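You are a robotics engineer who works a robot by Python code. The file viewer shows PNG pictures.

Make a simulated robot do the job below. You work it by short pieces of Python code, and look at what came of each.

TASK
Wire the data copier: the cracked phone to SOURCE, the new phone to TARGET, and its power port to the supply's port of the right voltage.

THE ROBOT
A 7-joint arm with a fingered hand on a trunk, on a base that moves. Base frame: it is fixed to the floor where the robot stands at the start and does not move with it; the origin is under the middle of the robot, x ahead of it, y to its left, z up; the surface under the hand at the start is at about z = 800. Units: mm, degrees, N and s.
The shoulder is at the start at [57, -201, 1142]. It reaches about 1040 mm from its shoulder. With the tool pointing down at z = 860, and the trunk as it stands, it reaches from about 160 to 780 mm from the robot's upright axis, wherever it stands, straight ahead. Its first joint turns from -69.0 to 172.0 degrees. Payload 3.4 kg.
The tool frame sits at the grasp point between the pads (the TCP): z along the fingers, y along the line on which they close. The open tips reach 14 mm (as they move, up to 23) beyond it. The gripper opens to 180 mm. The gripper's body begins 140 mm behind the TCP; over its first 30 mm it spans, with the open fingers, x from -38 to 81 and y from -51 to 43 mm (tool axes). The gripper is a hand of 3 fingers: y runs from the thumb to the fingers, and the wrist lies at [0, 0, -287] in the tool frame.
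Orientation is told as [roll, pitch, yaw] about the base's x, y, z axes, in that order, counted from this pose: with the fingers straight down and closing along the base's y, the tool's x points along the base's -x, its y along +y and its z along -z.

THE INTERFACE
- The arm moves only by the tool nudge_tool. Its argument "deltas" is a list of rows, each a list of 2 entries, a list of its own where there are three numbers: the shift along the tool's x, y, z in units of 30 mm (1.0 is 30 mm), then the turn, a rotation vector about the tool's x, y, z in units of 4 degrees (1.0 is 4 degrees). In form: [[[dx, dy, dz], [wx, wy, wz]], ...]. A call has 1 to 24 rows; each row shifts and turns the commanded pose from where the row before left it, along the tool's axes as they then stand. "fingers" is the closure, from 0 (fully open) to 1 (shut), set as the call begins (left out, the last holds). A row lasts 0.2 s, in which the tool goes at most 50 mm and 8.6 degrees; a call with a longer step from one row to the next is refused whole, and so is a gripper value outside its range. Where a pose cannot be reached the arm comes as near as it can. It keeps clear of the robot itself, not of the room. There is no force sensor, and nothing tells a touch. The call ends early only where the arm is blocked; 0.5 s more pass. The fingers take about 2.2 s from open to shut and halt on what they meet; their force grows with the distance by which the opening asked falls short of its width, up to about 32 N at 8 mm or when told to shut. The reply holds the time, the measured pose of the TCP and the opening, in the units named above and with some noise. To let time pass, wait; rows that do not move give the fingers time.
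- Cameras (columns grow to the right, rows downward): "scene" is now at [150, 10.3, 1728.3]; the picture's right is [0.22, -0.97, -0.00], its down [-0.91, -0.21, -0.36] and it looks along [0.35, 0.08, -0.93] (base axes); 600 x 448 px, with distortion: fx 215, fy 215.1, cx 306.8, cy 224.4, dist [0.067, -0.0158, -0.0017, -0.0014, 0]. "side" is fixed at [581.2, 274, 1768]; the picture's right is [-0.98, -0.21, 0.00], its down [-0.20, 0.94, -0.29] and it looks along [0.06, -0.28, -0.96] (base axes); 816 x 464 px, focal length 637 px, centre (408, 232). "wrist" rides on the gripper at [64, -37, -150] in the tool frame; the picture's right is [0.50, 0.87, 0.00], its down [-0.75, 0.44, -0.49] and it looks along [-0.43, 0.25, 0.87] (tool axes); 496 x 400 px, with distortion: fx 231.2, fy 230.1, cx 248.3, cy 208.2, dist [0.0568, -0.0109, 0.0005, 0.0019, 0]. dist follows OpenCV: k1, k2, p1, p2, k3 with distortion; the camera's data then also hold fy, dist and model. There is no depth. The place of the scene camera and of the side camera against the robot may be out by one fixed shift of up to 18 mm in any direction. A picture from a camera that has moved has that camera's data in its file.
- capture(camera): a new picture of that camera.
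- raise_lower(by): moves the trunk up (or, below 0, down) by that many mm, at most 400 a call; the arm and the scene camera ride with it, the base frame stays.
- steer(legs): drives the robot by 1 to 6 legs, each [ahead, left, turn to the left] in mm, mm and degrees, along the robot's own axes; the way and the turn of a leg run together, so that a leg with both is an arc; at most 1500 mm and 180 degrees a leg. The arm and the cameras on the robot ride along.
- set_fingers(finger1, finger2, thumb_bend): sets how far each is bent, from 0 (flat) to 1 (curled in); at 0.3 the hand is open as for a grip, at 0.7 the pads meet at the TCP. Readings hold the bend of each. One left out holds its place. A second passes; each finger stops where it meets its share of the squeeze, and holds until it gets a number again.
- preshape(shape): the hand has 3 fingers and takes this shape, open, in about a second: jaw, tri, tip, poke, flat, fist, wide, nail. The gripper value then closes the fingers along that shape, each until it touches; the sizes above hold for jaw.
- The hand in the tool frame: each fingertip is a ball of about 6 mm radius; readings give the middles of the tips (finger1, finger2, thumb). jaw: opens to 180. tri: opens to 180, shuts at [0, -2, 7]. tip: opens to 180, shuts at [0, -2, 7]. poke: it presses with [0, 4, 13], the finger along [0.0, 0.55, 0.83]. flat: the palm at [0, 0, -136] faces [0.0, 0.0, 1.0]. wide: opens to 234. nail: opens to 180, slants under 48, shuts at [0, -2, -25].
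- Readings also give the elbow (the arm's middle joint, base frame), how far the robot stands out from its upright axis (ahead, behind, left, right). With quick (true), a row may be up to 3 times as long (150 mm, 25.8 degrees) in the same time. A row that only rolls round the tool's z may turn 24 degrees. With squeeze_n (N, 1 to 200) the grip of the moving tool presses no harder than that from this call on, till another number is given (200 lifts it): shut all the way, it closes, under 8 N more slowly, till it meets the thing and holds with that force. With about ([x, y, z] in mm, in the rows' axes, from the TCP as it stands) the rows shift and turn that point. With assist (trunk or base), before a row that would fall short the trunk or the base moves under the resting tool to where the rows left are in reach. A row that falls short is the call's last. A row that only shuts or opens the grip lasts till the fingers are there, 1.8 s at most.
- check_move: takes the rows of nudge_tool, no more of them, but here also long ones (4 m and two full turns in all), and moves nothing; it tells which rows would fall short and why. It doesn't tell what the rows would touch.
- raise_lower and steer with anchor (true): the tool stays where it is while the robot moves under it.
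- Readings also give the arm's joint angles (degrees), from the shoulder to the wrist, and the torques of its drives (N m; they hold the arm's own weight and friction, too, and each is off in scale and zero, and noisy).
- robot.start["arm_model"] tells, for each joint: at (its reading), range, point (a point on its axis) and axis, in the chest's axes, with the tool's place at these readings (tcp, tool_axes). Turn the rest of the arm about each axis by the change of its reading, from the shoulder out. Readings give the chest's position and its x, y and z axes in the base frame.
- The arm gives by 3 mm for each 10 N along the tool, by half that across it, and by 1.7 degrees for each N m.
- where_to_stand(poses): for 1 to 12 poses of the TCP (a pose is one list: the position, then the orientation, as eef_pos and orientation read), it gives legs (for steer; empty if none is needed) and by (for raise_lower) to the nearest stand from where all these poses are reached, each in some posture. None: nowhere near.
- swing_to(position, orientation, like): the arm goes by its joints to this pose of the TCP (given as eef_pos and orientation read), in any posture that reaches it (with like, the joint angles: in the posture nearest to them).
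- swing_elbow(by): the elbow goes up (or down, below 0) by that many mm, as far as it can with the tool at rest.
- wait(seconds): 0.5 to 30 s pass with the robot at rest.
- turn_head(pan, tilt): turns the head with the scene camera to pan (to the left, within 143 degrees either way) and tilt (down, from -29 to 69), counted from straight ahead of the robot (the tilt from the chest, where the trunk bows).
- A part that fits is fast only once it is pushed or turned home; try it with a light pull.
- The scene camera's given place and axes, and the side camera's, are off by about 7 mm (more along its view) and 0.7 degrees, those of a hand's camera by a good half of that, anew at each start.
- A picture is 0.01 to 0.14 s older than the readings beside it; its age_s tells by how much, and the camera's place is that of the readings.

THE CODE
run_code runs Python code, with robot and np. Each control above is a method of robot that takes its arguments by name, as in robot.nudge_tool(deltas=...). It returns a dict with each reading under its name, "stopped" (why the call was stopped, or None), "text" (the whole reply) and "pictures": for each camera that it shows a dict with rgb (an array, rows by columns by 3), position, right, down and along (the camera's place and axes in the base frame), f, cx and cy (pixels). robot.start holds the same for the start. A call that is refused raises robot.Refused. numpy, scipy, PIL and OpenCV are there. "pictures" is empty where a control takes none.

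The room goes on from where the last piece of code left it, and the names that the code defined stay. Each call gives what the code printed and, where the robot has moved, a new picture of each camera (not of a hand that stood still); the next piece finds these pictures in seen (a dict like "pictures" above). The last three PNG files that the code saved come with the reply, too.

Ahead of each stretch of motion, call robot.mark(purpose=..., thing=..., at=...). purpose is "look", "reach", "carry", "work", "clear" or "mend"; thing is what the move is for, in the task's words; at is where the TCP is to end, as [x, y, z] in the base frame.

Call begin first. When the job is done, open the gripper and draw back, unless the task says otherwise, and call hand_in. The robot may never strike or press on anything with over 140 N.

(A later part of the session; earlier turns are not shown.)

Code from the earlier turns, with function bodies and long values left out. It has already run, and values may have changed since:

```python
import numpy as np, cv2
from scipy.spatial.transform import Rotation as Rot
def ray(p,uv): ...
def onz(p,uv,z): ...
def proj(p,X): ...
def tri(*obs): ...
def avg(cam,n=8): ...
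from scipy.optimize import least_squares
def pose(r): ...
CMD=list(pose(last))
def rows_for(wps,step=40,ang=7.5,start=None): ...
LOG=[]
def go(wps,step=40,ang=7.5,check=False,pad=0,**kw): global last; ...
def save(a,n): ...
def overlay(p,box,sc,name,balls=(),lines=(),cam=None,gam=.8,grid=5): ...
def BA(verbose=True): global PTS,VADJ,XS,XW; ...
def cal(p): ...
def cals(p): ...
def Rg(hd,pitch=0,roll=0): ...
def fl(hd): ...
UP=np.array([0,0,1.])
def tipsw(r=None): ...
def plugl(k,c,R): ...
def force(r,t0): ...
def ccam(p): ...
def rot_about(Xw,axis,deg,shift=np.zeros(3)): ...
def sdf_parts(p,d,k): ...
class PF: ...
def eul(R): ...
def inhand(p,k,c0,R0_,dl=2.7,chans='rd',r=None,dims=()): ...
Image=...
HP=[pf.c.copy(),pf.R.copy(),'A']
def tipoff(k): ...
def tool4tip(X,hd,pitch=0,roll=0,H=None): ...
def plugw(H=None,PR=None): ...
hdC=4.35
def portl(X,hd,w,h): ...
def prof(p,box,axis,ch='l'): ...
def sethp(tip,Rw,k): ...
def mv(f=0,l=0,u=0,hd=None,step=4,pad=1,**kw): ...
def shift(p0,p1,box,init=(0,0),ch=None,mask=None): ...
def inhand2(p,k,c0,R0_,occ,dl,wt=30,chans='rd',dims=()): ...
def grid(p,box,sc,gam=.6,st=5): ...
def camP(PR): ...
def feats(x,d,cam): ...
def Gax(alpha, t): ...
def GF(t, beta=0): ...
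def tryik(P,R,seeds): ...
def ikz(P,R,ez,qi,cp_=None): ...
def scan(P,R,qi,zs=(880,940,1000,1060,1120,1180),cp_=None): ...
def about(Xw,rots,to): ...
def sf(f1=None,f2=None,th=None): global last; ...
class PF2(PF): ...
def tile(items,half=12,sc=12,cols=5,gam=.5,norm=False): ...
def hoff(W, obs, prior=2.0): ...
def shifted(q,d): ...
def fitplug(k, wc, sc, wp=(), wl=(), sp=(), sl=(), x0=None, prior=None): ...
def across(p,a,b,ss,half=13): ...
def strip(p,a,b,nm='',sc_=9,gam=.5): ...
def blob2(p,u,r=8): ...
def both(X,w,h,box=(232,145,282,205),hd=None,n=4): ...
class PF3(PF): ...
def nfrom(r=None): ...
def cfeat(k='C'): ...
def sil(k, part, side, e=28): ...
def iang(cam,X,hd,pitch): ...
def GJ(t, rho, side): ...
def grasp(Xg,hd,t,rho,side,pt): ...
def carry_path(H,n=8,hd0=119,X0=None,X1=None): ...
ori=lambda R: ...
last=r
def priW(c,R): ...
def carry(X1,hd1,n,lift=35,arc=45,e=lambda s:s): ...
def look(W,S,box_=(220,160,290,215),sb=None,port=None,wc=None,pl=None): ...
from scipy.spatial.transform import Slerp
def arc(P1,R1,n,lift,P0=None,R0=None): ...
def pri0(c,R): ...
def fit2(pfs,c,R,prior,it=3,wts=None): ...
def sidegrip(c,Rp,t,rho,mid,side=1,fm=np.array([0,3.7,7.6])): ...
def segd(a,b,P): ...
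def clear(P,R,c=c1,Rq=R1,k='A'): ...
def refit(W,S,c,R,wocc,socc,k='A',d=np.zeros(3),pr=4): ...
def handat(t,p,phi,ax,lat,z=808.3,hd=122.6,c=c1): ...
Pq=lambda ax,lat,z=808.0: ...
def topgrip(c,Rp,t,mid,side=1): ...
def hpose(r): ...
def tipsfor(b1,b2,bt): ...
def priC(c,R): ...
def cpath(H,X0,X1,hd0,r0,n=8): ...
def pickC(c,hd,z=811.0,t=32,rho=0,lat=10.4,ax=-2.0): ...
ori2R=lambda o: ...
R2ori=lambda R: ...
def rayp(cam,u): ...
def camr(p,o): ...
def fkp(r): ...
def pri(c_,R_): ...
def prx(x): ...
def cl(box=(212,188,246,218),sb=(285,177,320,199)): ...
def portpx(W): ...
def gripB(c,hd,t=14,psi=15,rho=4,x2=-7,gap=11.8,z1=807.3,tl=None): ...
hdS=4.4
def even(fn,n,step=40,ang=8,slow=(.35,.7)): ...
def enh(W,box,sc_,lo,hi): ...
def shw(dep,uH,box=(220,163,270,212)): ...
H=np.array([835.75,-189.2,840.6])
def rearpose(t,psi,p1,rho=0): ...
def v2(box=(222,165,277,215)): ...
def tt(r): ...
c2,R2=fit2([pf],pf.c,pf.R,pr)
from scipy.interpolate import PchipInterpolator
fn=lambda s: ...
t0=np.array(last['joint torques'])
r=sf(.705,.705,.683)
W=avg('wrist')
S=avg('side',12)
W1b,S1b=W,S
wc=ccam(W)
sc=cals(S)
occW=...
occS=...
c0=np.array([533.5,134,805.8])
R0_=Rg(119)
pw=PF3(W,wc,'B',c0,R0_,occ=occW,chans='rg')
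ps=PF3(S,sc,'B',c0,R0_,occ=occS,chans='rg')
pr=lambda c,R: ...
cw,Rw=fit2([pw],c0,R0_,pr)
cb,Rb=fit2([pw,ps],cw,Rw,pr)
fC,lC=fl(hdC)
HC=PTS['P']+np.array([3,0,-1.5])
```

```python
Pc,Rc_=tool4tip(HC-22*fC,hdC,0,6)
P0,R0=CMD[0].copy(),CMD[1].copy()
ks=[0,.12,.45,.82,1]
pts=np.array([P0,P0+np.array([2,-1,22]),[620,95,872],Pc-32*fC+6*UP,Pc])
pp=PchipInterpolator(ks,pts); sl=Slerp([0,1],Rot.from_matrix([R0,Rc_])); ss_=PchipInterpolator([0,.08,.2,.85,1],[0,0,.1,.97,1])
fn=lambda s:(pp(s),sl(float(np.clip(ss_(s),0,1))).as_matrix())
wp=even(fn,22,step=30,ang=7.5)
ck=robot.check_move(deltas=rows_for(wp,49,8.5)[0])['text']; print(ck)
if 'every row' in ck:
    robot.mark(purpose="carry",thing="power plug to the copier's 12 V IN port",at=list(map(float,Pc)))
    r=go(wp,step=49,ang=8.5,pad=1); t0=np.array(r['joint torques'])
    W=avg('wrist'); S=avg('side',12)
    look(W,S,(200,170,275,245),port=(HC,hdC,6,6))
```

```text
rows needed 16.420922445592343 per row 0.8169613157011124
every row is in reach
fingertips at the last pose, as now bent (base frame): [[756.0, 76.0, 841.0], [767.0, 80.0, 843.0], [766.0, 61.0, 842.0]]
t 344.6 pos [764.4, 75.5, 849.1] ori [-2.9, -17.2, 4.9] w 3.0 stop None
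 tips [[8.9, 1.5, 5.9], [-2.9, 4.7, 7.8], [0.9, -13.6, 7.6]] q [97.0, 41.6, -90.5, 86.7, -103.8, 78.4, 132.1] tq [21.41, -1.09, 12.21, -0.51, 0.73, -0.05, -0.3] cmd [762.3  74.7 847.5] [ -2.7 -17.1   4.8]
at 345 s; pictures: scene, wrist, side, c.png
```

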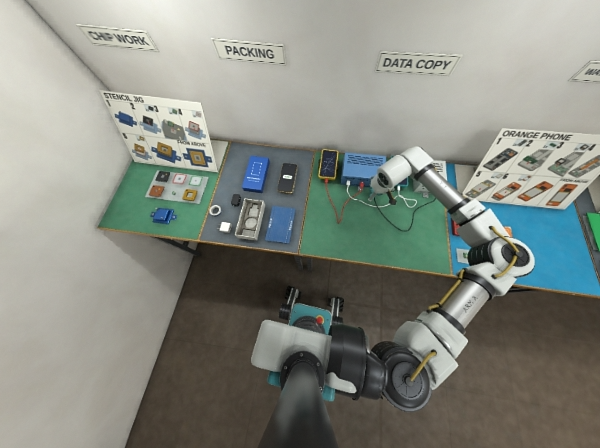

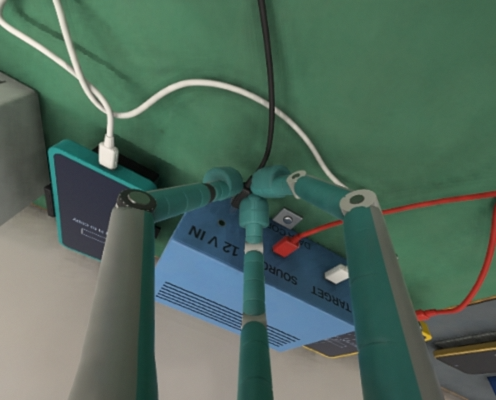

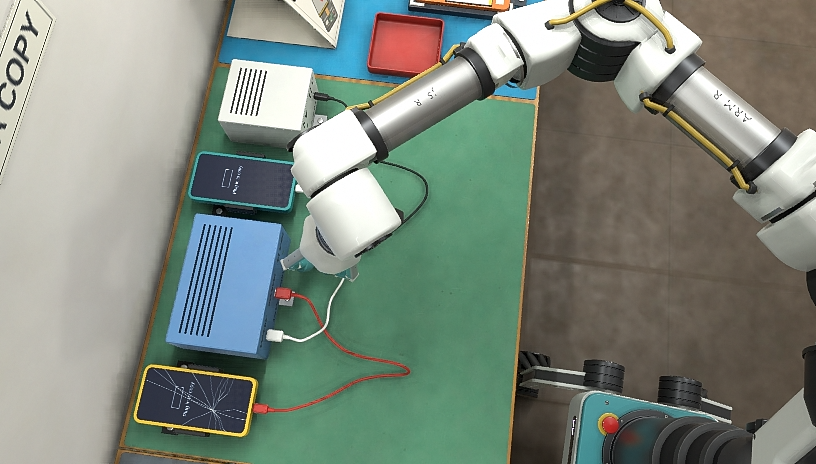

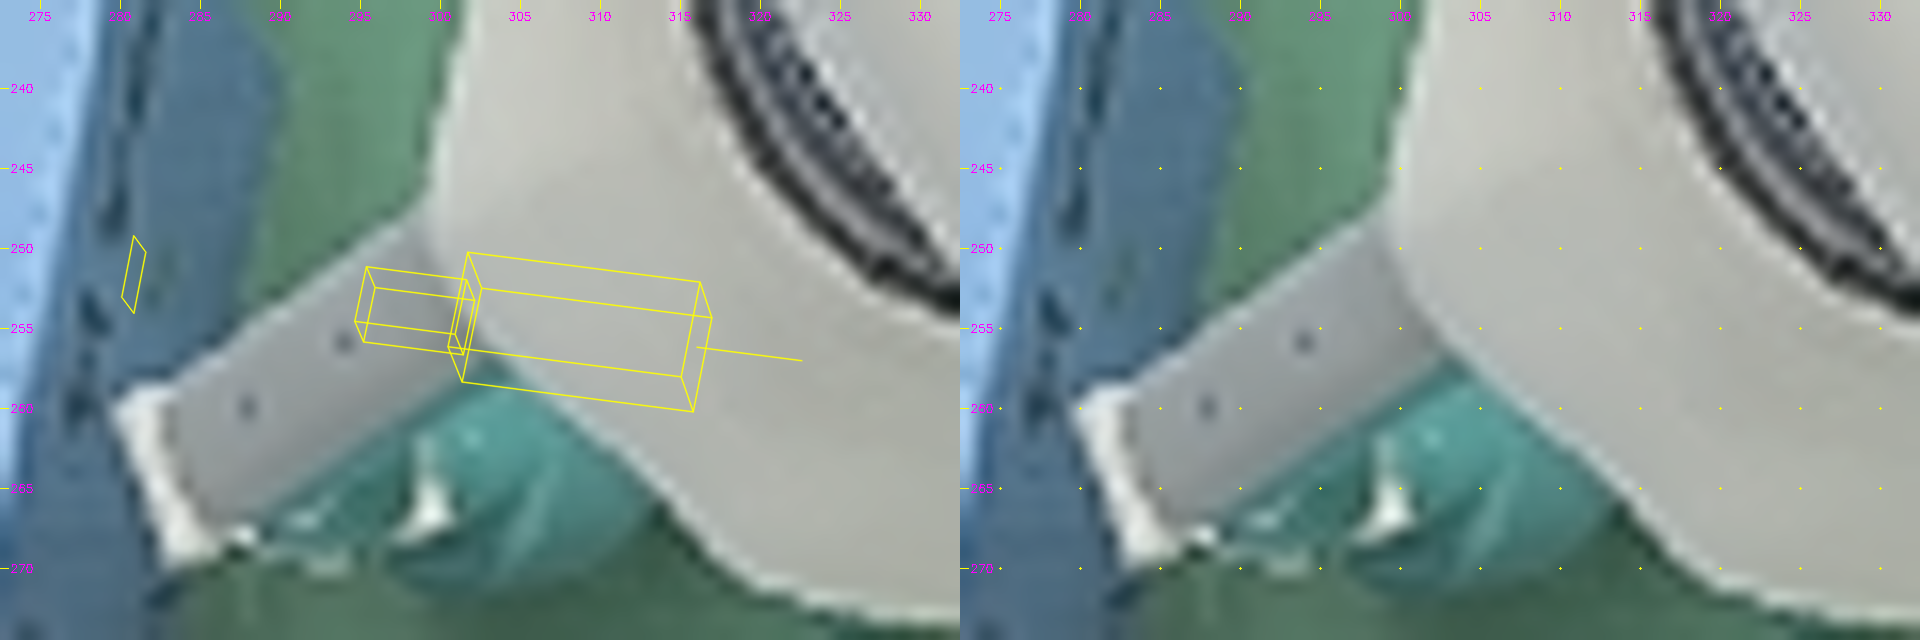

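```python
W2b=W; r2b=last
box_=(205,175,265,235)
wc=ccam(W); L=plugl('B',CMD[0]+CMD[1]@HP[0],CMD[1]@HP[1])+portl(HC,hdC,6,6)
p=dict(W); p['f32']=np.clip((W['f32']-10)/(120-10),0,1)*255; p['rgb']=p['f32'].astype(np.uint8)
overlay(p,box_,15,'d.png',[],L,cam=wc,gam=.8); save(np.hstack([np.array(Image.open('d.png')),grid(p,box_,15,.8)]),'b.png')
```

```text
at 345 s; pictures: d.png, b.png
```

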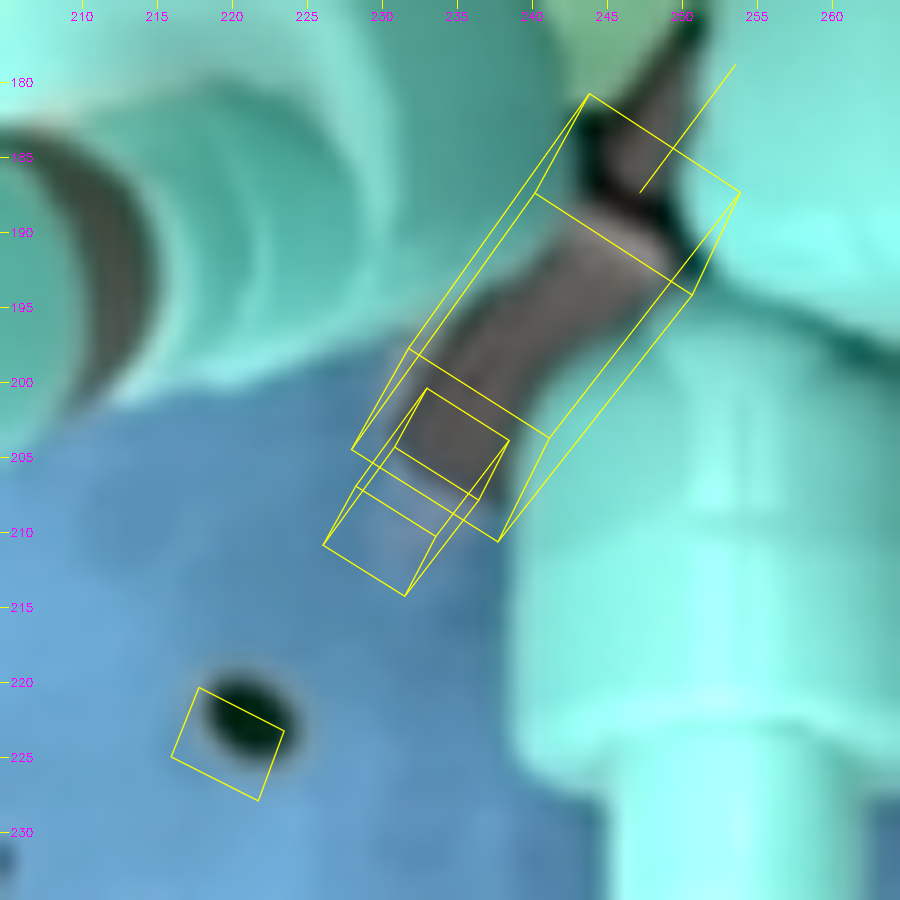

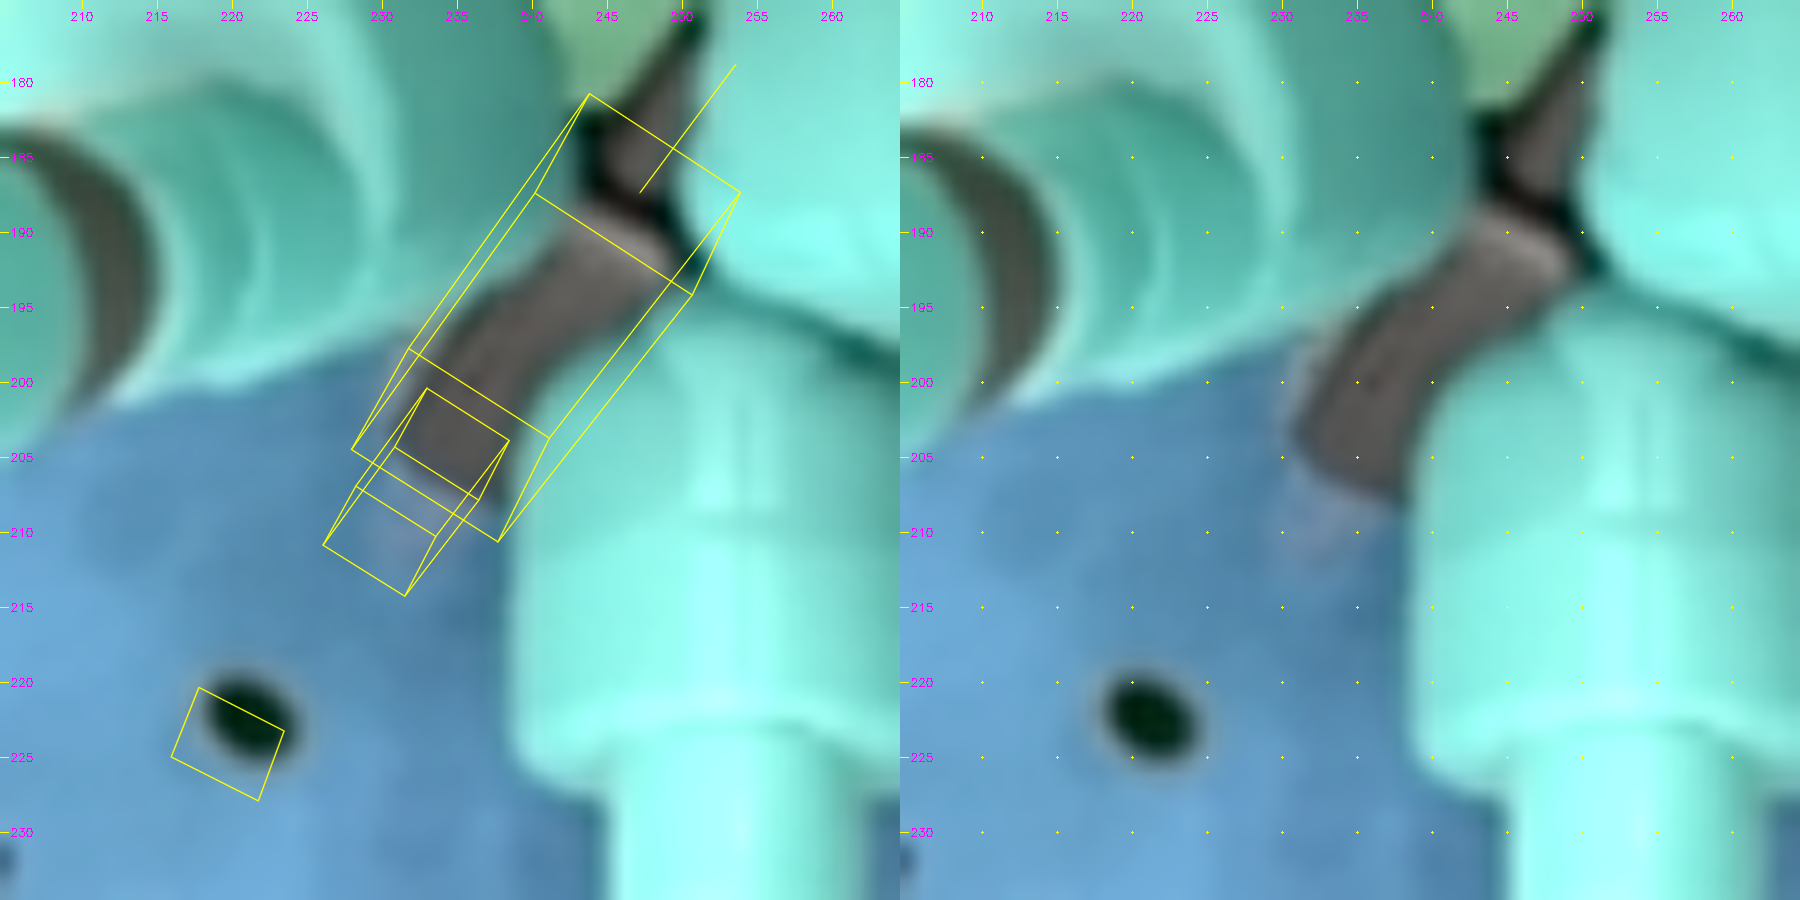

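```python
Pr=np.array(last['eef_pos']); 
uH=blob2(W,(221.2,222.5),r=6); print('uH',uH)
wr=camr(last['eef_pos'],last['orientation']); wpic=cal(W) 
print('cam pos CMD/reading/pic',wc['position'],wr['position'],wpic['position'])
o,d=ray(wr,uH); print('dir',d@Rg(hdC))
for z in (839.6,840.6,841.6): print(z,onz(wr,uH,z))
cprev,Rprev=CMD[0]+CMD[1]@HP[0],CMD[1]@HP[1]
dv=(cprev-wc['position']); dv/=np.linalg.norm(dv)
occW2=[[(205,166),(232,168),(241,175),(243.5,185),(242.5,190.5),(237,195),(229,199),(205,203)],[(262,168),(254,173),(250.5,183),(249.5,190),(251,194),(245,197.5),(240,201),(237.8,207),(238,222),(275,222),(275,166)]]
pw=PF3(W,wc,'B',cprev,Rprev,occ=occW2,chans='rb')
pr=lambda c,R:np.r_[(c-cprev)@dv/.3,np.degrees(Rot.from_matrix(Rprev.T@R).as_rotvec())/np.array([5,2.5,4])]
cn,Rn=fit2([pw],cprev,Rprev,pr); print('prev',cprev,eul(Rprev))
print('tips in plug',((CMD[0]+np.array(last['fingertips'])@CMD[1].T-cn)@Rn).round(1))
save(grid(W,(255,195,365,295),9,.7),'a.png')
save(np.hstack([grid(S,(270,235,320,285),18,.7),grid(S1b,(450,300,500,350),18,.7)]),'c.png')
```

```text
uH [221.24 222.46]
cam pos CMD/reading/pic [655.84  31.95 979.53] [657.77  33.03 981.07] [657.41  33.92 979.63]
dir [ 0.75  0.14 -0.65]
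839.6 [817.73  75.51 839.6 ]
840.6 [816.6   75.21 840.6 ]
841.6 [815.47  74.91 841.6 ]
[772.95  71.54 839.8 ] [ 9.62 -0.13  5.89]
prev [773.43  70.65 840.32] [ 4.35 -0.    6.  ]
tips in plug [[-16.6   6.6  -1.4]
 [ -4.5   8.8  -0. ]
 [-10.   -9.    1.7]]
at 345 s; pictures: a.png, c.png
```

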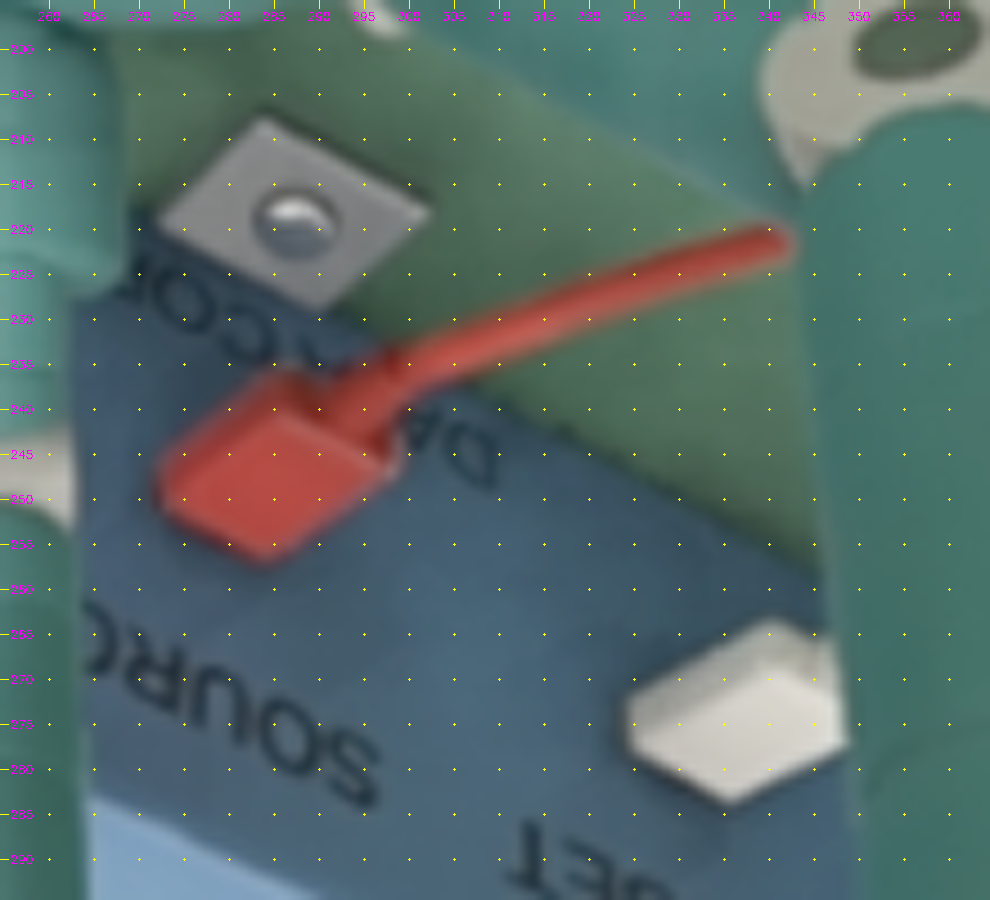

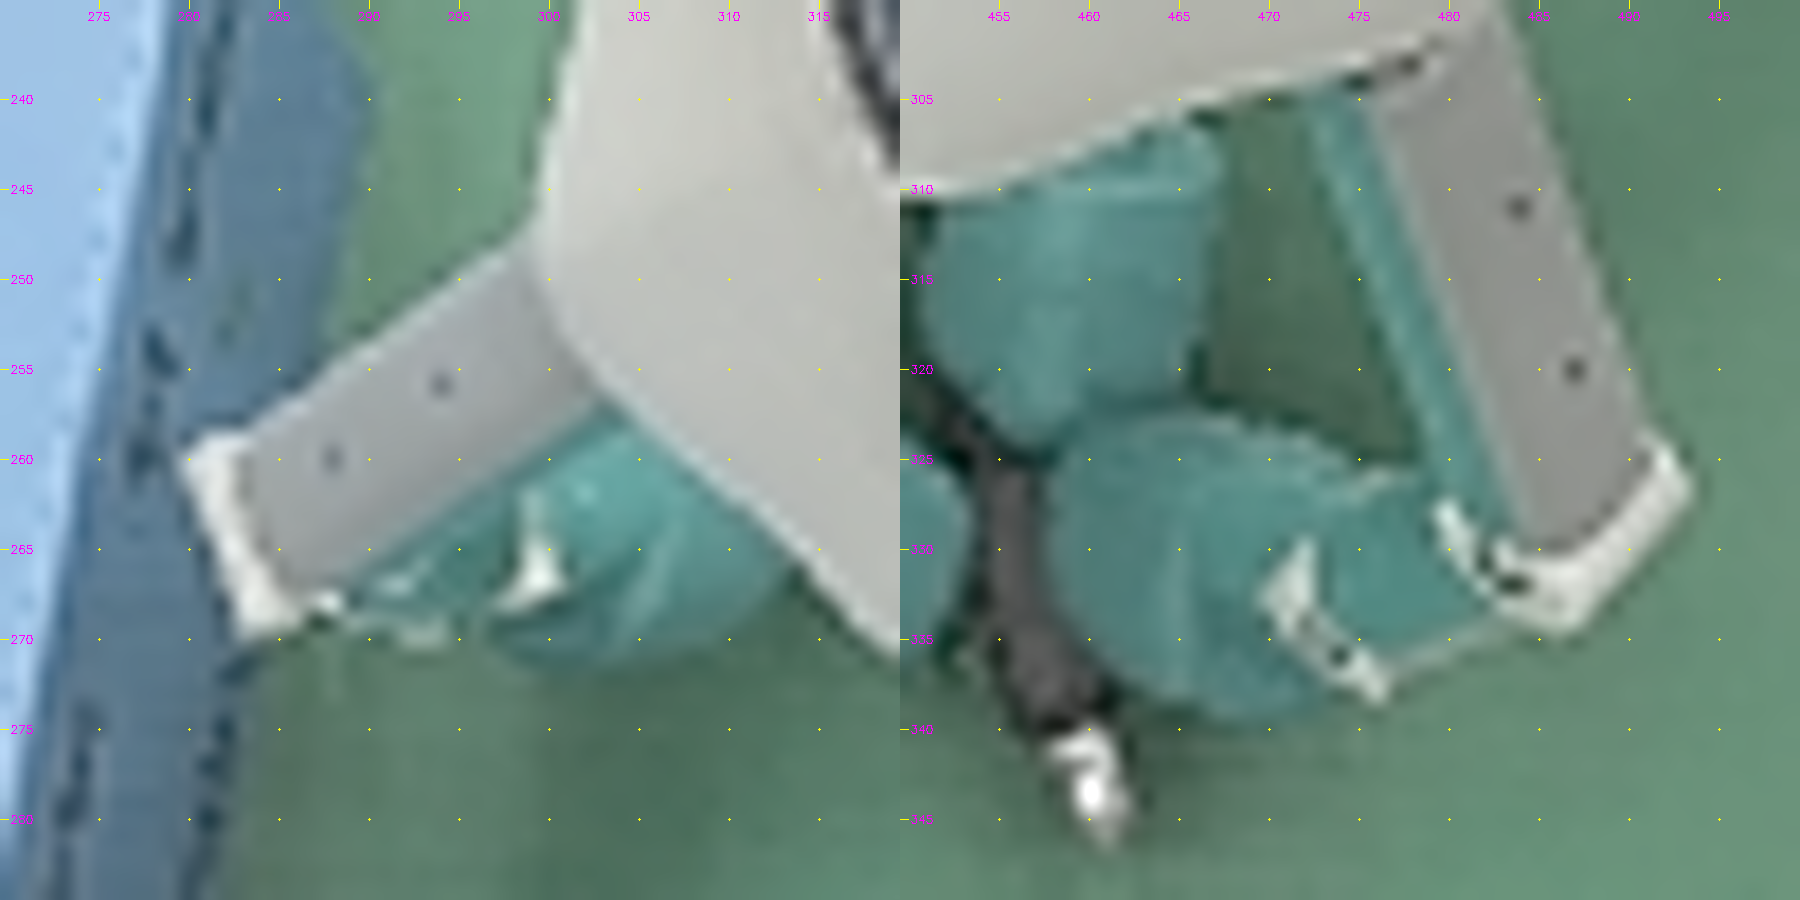

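```python
rM=LOG[-2]; print(rM['eef_pos'],rM['orientation'])
PM,RM=pose(rM); PM=np.array([535.1,122.4,815.6]); wm=camr(PM,rM['orientation'])
pw0=PF3(W1b,wm,'B',cb,Rb,occ=occW,chans='rg')
cm,Rm=fit2([pw0],cb,Rb,lambda c,R:np.array([(c[2]-806.2)/.15,eul(R)[1]/2,eul(R)[2]/8]))
Pn,Rn_=pose(last)
cprev=Pn+Rn_@RM.T@(cm-PM); Rprev=Rn_@RM.T@Rm
dv=(cprev-wr['position']); dv/=np.linalg.norm(dv)
for ch in ('rb','rg','l'):
    pw=PF3(W,wr,'B',cprev,Rprev,occ=occW2,chans=ch)
    pr=lambda c,R:np.r_[(c-cprev)@dv/.3,np.degrees(Rot.from_matrix(Rprev.T@R).as_rotvec())/np.array([5,2.5,4])]
    cn,Rn=fit2([pw],cprev,Rprev,pr)
    print(ch,'tip',cn+Rn[:,0]*20.5,proj(wr,cn+Rn[:,0]*20.5),'tips in plug',((tipsw()-cn)@Rn).round(1).tolist())
print('prev',cprev,eul(Rprev),cprev+Rprev[:,0]*20.5)
obs={'P':uH,'tabR':(283.7,207.3),'tabL':(302.7,218),'tabLb':(290,229.3),'tabRb':(271.6,219)}
f=lambda x:np.concatenate([proj(shifted(wr,x),PTS[k])-u for k,u in obs.items()])
s=least_squares(f,np.zeros(3)); print('cam shift',s.x,s.fun.round(1),'hole in reading frame',PTS['P']-s.x)
```

```text
[535.3, 122.8, 815.2] [0.5, -14.9, 119.4]
[532.86 134.07 806.23] [118.47   1.35  14.95]
[776.23  71.75 840.08] [ 6.89  0.33 13.23]
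rb tip [796.58  74.21 840.2 ] [231.13 210.13] tips in plug [[-18.0, 6.6, -0.7], [-6.0, 9.5, 0.1], [-10.6, -8.1, 4.2]]
[776.33  71.6  840.08] [ 6.49 -0.18 11.87]
rg tip [796.69  73.92 840.01] [230.84 209.89] tips in plug [[-18.1, 6.6, -0.7], [-6.2, 9.6, 0.2], [-10.6, -8.1, 3.9]]
[776.24  71.32 840.2 ] [ 5.79 -0.16  9.81]
l tip [796.64  73.39 840.14] [230.33 209.64] tips in plug [[-18.1, 6.6, -0.6], [-6.2, 9.8, 0.4], [-10.4, -8.2, 3.5]]
prev [776.3   72.02 840.42] [ 3.17  3.73 11.73] [796.73  73.15 841.76]
cam shift [ 0.08  0.15 -1.74] [-0.3 -0.6 -0.   0.5 -0.3  0.3  0.3 -0.4  0.4  0.3] hole in reading frame [812.73  73.73 843.57]
at 345 s; pictures: none, as the robot has not moved
```

```python
sc=cals(S)
g=S['f32']; print((g[246:258,279:287,2]).round().astype(int))
uP=blob2(S,(282.4,251.8),r=3) ; print(uP)
print('supply offset',H-onz(sc,(313,94.8),840.6))
res={}
for nm,key,ch,occw in (('red','M','rd',[]),('white','L','rg',[[(345,255),(346.5,270),(349,285),(370,285),(370,255)]])):
    c0=PTS[key]-12.3*fC; c0[2]=840.6
    ps=PF3(S,sc,'A',c0,Rg(hdC),chans=ch)
    cs,Rs=fit2([ps],c0,Rg(hdC),lambda c,R:np.array([(c[2]-840.6)/.05,eul(R)[1]/.5,eul(R)[2]/.5,(eul(R)[0]-hdC)/1]))
    c1w=cs+np.array([2,1,0])
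    pw=PF3(W,wr,'A',c1w,Rs,chans=ch,occ=occw)
    cw,Rw=fit2([pw],c1w,Rs,lambda c,R:np.r_[(c[2]-840.6)/.05,np.degrees(Rot.from_matrix(Rs.T@R).as_rotvec())/.5])
    res[nm]=(cs,cw)
hs=onz(sc,(282.5,251.8),840.6); hw=onz(wr,uH,840.6); print(hs,hw)
for nm,(cs,cw) in res.items(): print(nm,((cs-hs)@Rg(hdC)).round(1),((cw-hw)@Rg(hdC)).round(1))
```

```text
[[125  88 122 118 118 118 116 113]
 [120  70 122 117 114 114 112 109]
 [ 89  71 122 116 114 113 114 114]
 [ 91  86 123 114 110 112 110 109]
 [114 114 121 112 100 109 108 107]
 [128 125 117 107  92 111 106 103]
 [129 124 118 103  96 106 107 101]
 [131 125 118  89 106 106 107 101]
 [102 125 118 104 110 106 108  98]
 [ 78 126 121 119 115 111 108  93]
 [121 124 123 122 117 108  98  86]
 [126 123 122 122 113 101 142 178]]
[278.75 254.14]
supply offset [2.4  1.17 0.  ]
[796.09 134.13 840.59] [4.85 0.3  0.36]
[799.42 137.32 840.65] [ 0.02  2.97 -1.28]
[792.33 196.56 840.61] [ 4.88 -1.09 -0.51]
[794.91 200.23 840.61] [ 4.15  0.4  -0.19]
[813.23  73.67 840.6 ] [816.6   75.21 840.6 ]
red [-12.5  61.6  -0. ] [-12.4  63.2   0.1]
white [-11.5 124.1   0. ] [-12.1 126.3   0. ]
at 345 s; pictures: none, as the robot has not moved
```

```python
Rn=Rg(6.4,0,11.5); tipn=np.array([796.65,73.85,840.1]); cn=tipn-20.5*Rn[:,0]
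HP[:]=[Rn_.T@(cn-Pn),Rn_.T@Rn,'B']
HR=onz(wr,uH,841.9); print(HR)
off=Pn-CMD[0]; dR=CMD[1]@Rn_.T
P,R=tool4tip(HR-4*fC,hdC,1.0,11.5); P=P-off; R=dR@R
robot.mark(purpose="work",thing="insert the power plug in the copier's 12 V IN port",at=list(map(float,P+12*fC)))
r=go([(P,R)],step=5,pad=1); print(force(r,t0))
W=avg('wrist'); S=avg('side',12)
def vB(box_=(212,180,262,226)):
    wr=camr(last['eef_pos'],last['orientation']); Pn,Rn_=pose(last)
    L=plugl('B',Pn+Rn_@HP[0],Rn_@HP[1])+portl(HR,hdC,5.5,5.5)
    p=dict(W); p['f32']=np.clip((W['f32']-10)/(130-10),0,1)*255; p['rgb']=p['f32'].astype(np.uint8)
    overlay(p,box_,18,'a.png',[],L,cam=wr,gam=.8); save(np.hstack([np.array(Image.open('a.png')),grid(p,box_,18,.8)]),'a.png')
    save(grid(S,(262,235,322,285),16,.7),'c.png'); print('tip-hole',((Pn+Rn_@(HP[0]+HP[1][:,0]*20.5)-HR)@Rg(hdC)).round(1))
vB()
```

```text
[815.13  74.82 841.9 ]
t 345.6 pos [776.2, 75.5, 849.8] ori [-2.5, -17.9, 2.5] w 3.0 stop None
 tips [[8.9, 1.5, 5.9], [-2.9, 4.7, 7.8], [0.9, -13.6, 7.6]] q [97.0, 40.3, -90.2, 84.5, -104.3, 78.3, 133.5] tq [21.81, -0.26, 12.24, -0.18, 0.55, -0.21, -0.25] cmd [776.7  76.5 848.7] [ -2.7 -18.1   2.7]
(array([-0.7,  0. , -0.2]), array([ 0.1,  0.8, -0.2,  0.5, -0. , -0. ,  0. ]))
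tip-hole [-6.8 -1.7 -0.7]
at 346 s; pictures: scene, wrist, side, a.png, c.png
```

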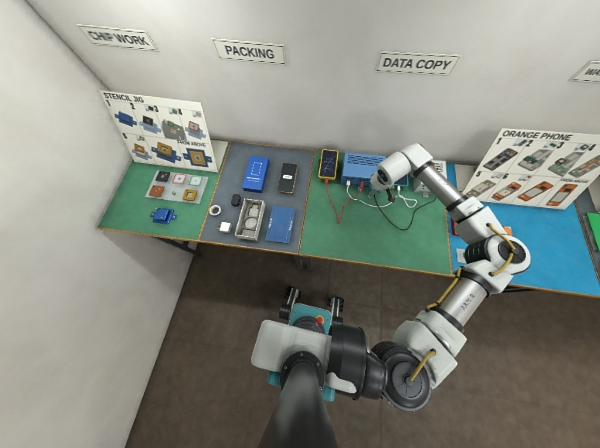

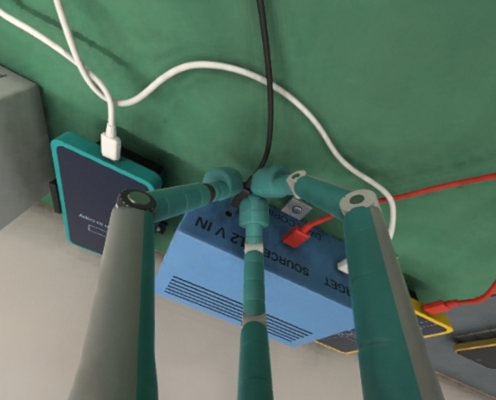

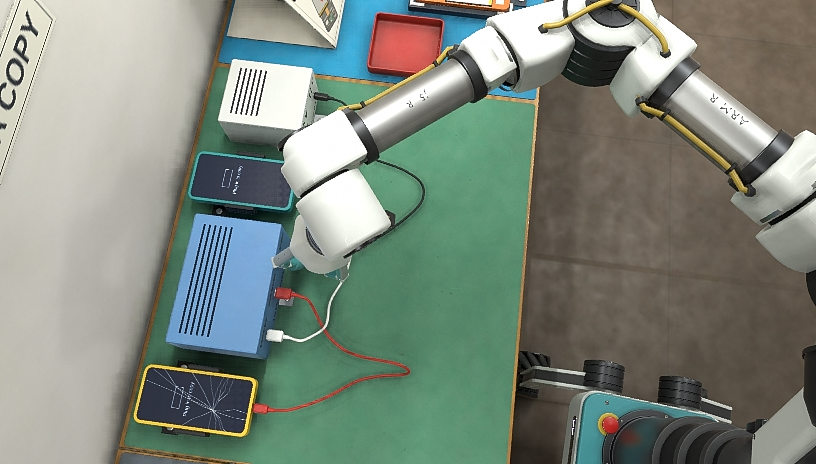

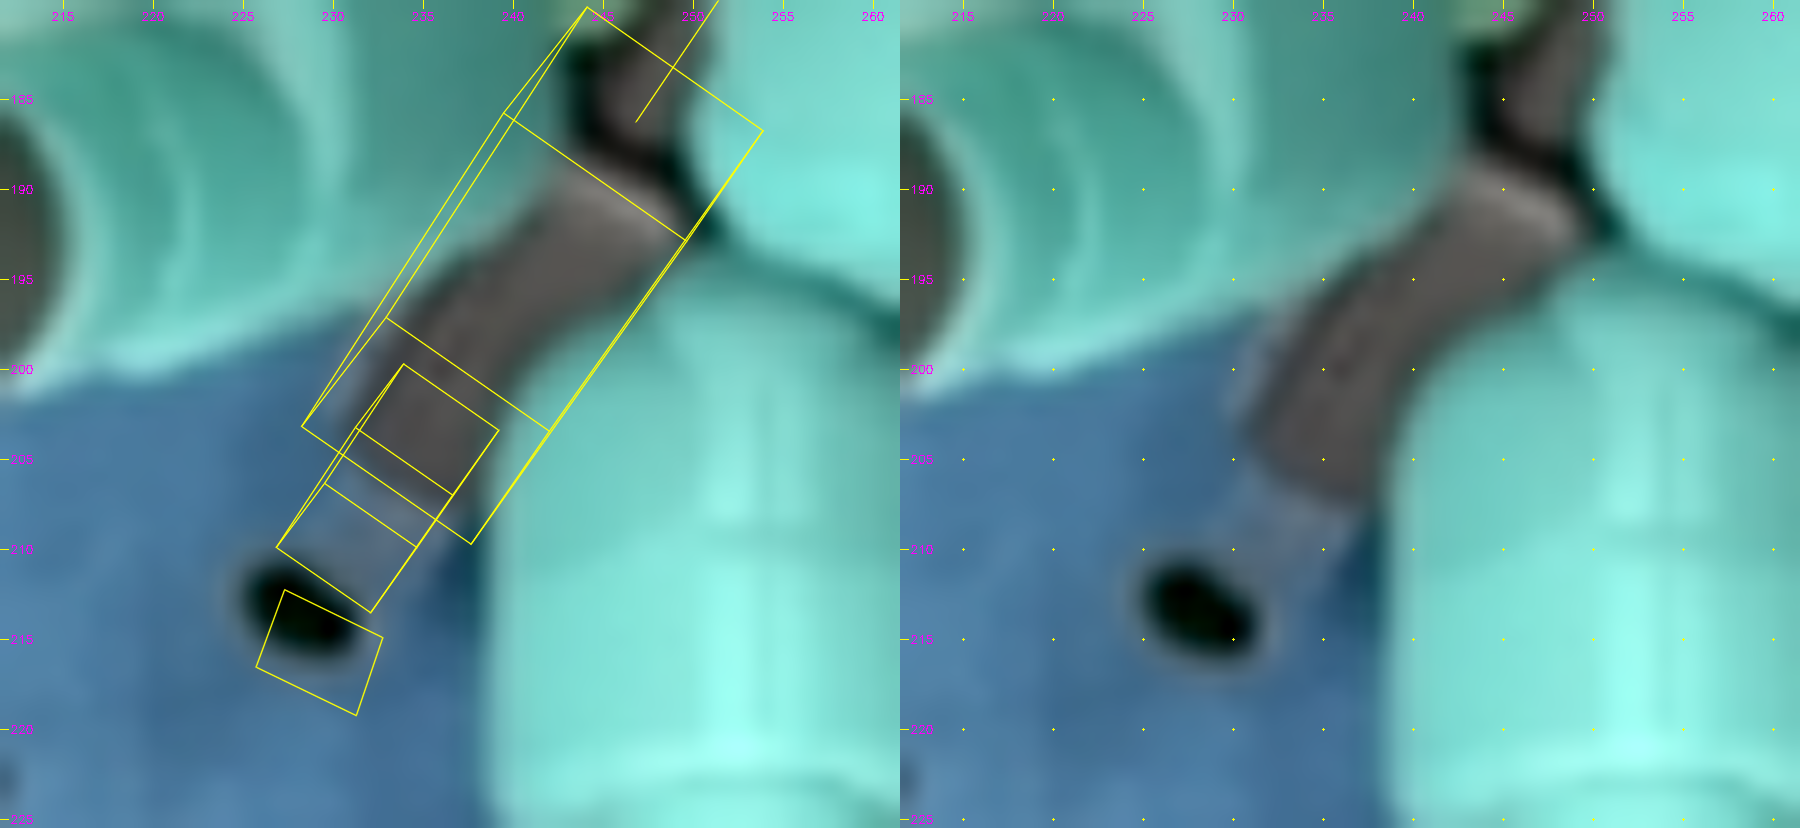

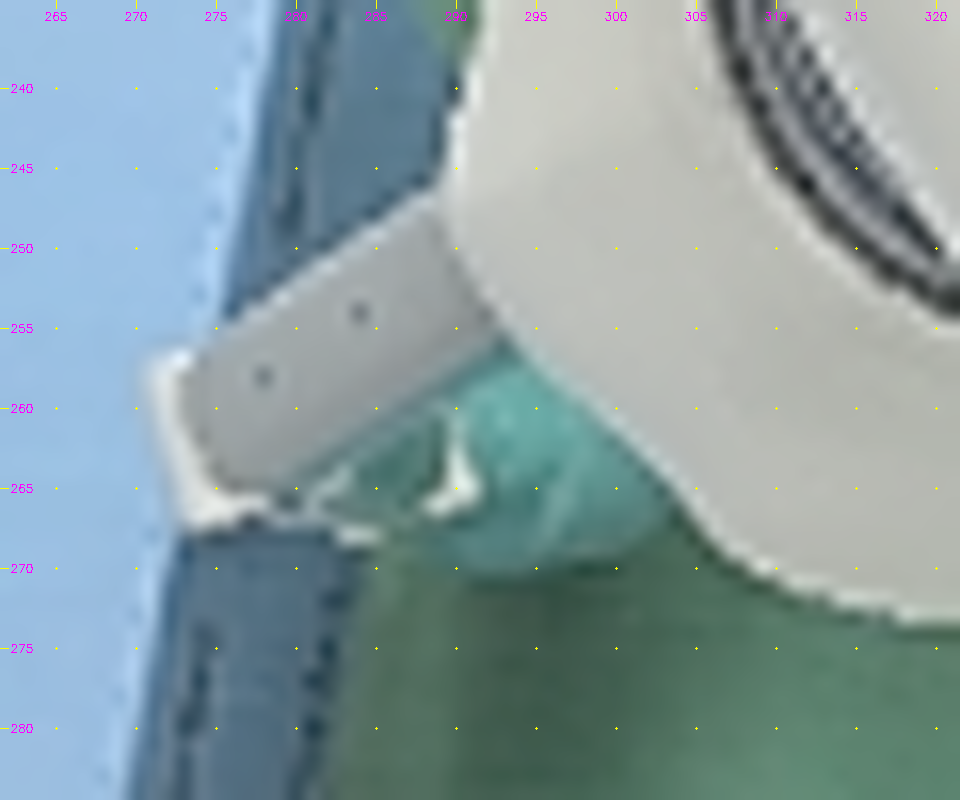

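```python
t0=np.array(last['joint torques']); Wpre=W
r=mv(f=5,l=-0.4,step=2.5,pad=1); print(force(r,t0))
W=avg('wrist'); S=avg('side',8); vB()
```

```text
t 346.5 pos [780.0, 76.8, 850.0] ori [-2.5, -18.1, 2.5] w 3.0 stop None
 tips [[8.9, 1.5, 5.9], [-2.9, 4.7, 7.8], [0.9, -13.6, 7.6]] q [97.6, 40.0, -91.3, 83.6, -103.7, 77.5, 133.2] tq [22.67, -0.89, 11.83, -0.77, 0.7, -0.18, -0.3] cmd [781.7  76.5 848.7] [ -2.7 -18.1   2.7]
(array([ 0.2, -0.1, -0.1]), array([ 0.8, -0.6, -0.4, -0.7,  0.1,  0. , -0. ]))
tip-hole [-2.9 -0.7 -0.4]
at 346 s; pictures: scene, wrist, side, a.png, c.png
```

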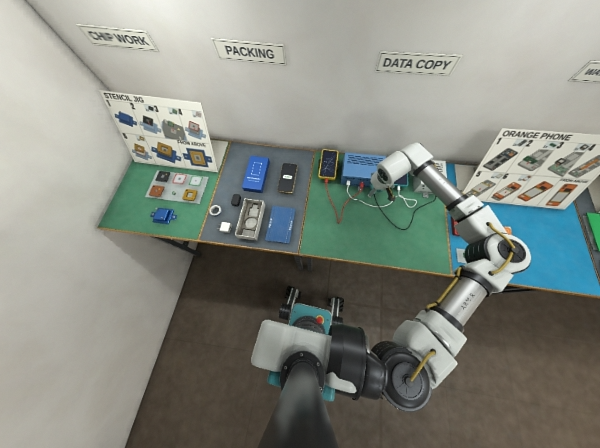

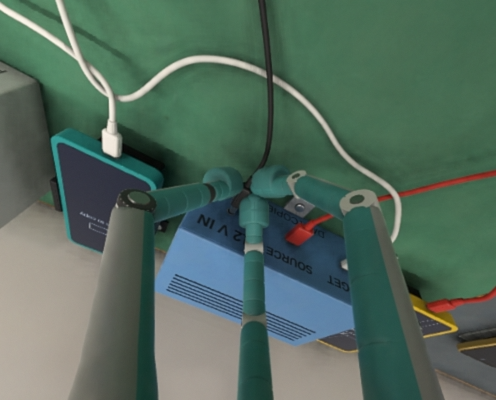

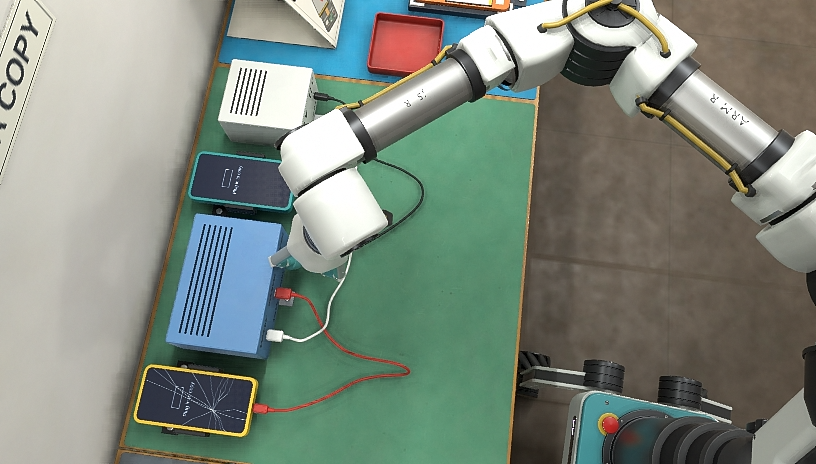

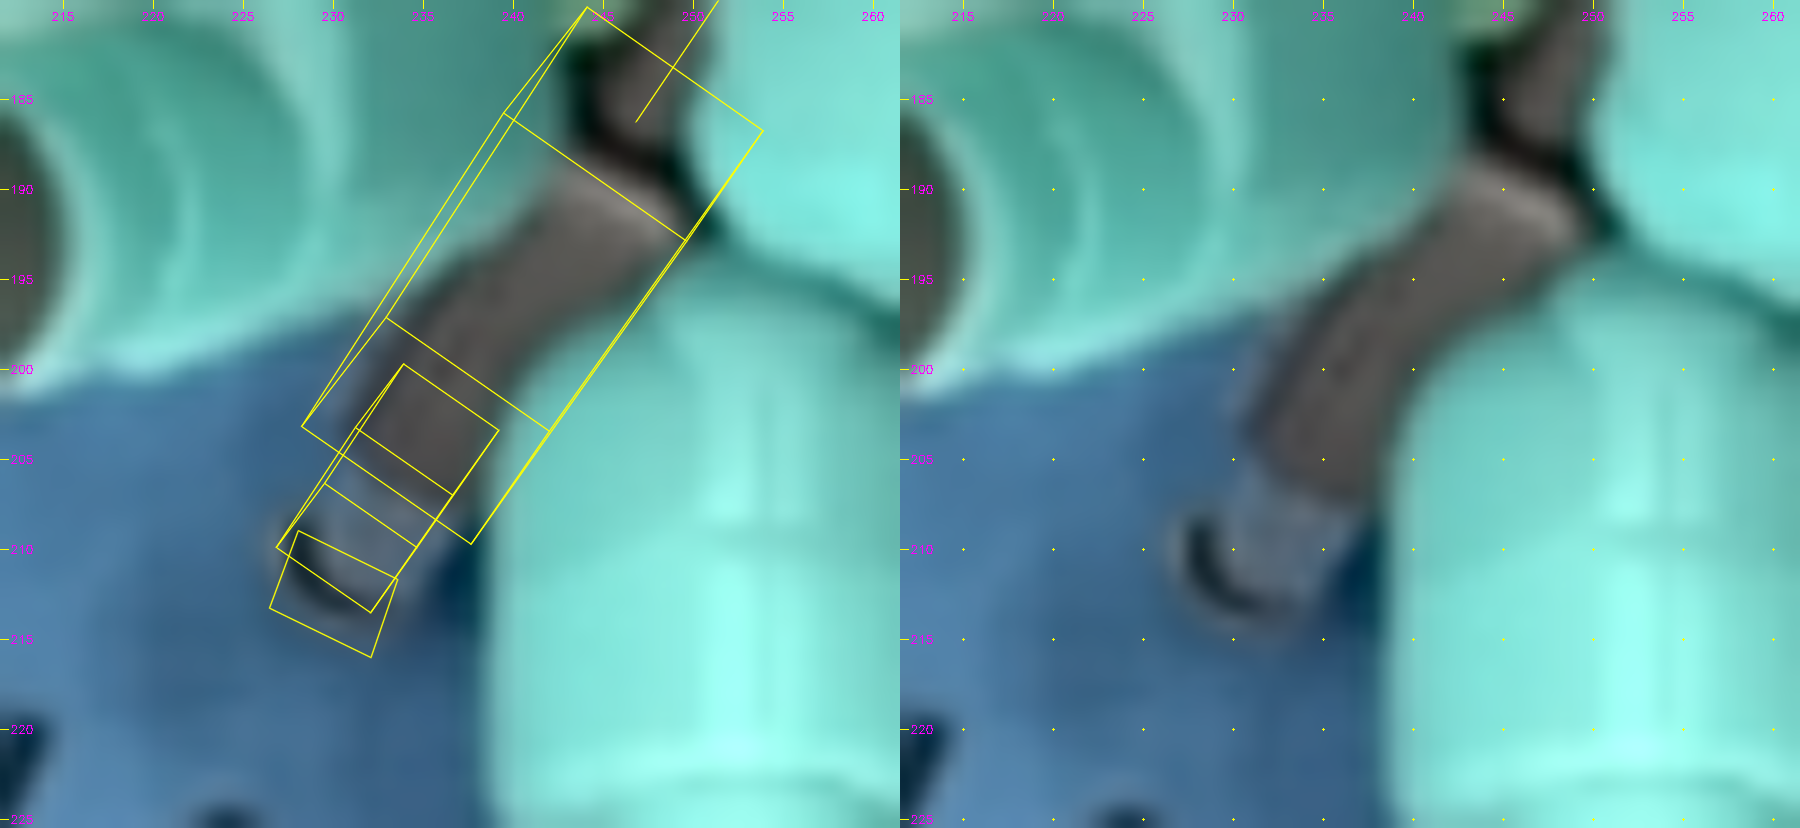

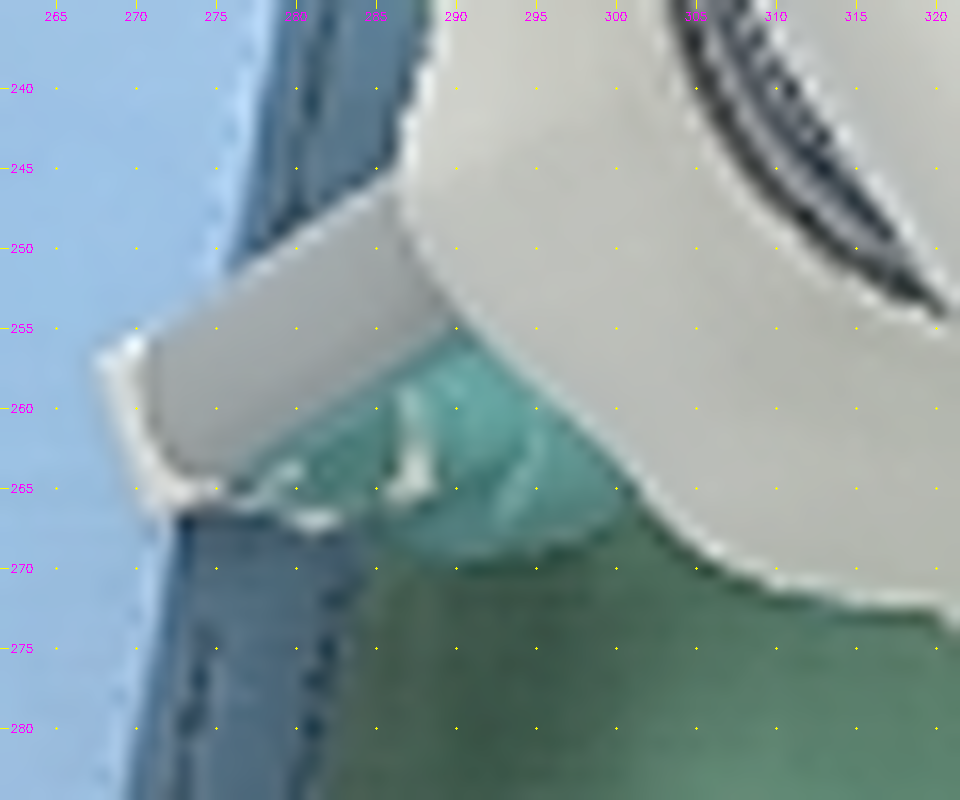

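```python
t0=np.array(last['joint torques']); Wpre=W
r=mv(f=4.5,l=-0.4,step=1.6,pad=1); print(force(r,t0))
W=avg('wrist'); S=avg('side',8); vB()
```

```text
t 347.4 pos [782.6, 75.7, 848.8] ori [-2.5, -17.9, 2.4] w 3.3 stop None
 tips [[10.2, 0.7, 5.7], [-2.6, 3.4, 6.1], [0.9, -13.6, 7.6]] q [97.5, 39.6, -91.2, 82.6, -103.6, 77.5, 132.6] tq [22.93, -1.8, 12.92, -1.33, 0.14, -0.98, -0.33] cmd [786.2  76.4 848.7] [ -2.7 -18.1   2.7]
(array([-3.5, -0.8,  0.3]), array([-0.5, -0.5,  0.4,  0.1, -0.1,  0. , -0. ]))
tip-hole [-0.4 -2.  -1.7]
at 347 s; pictures: scene, wrist, side, a.png, c.png
```

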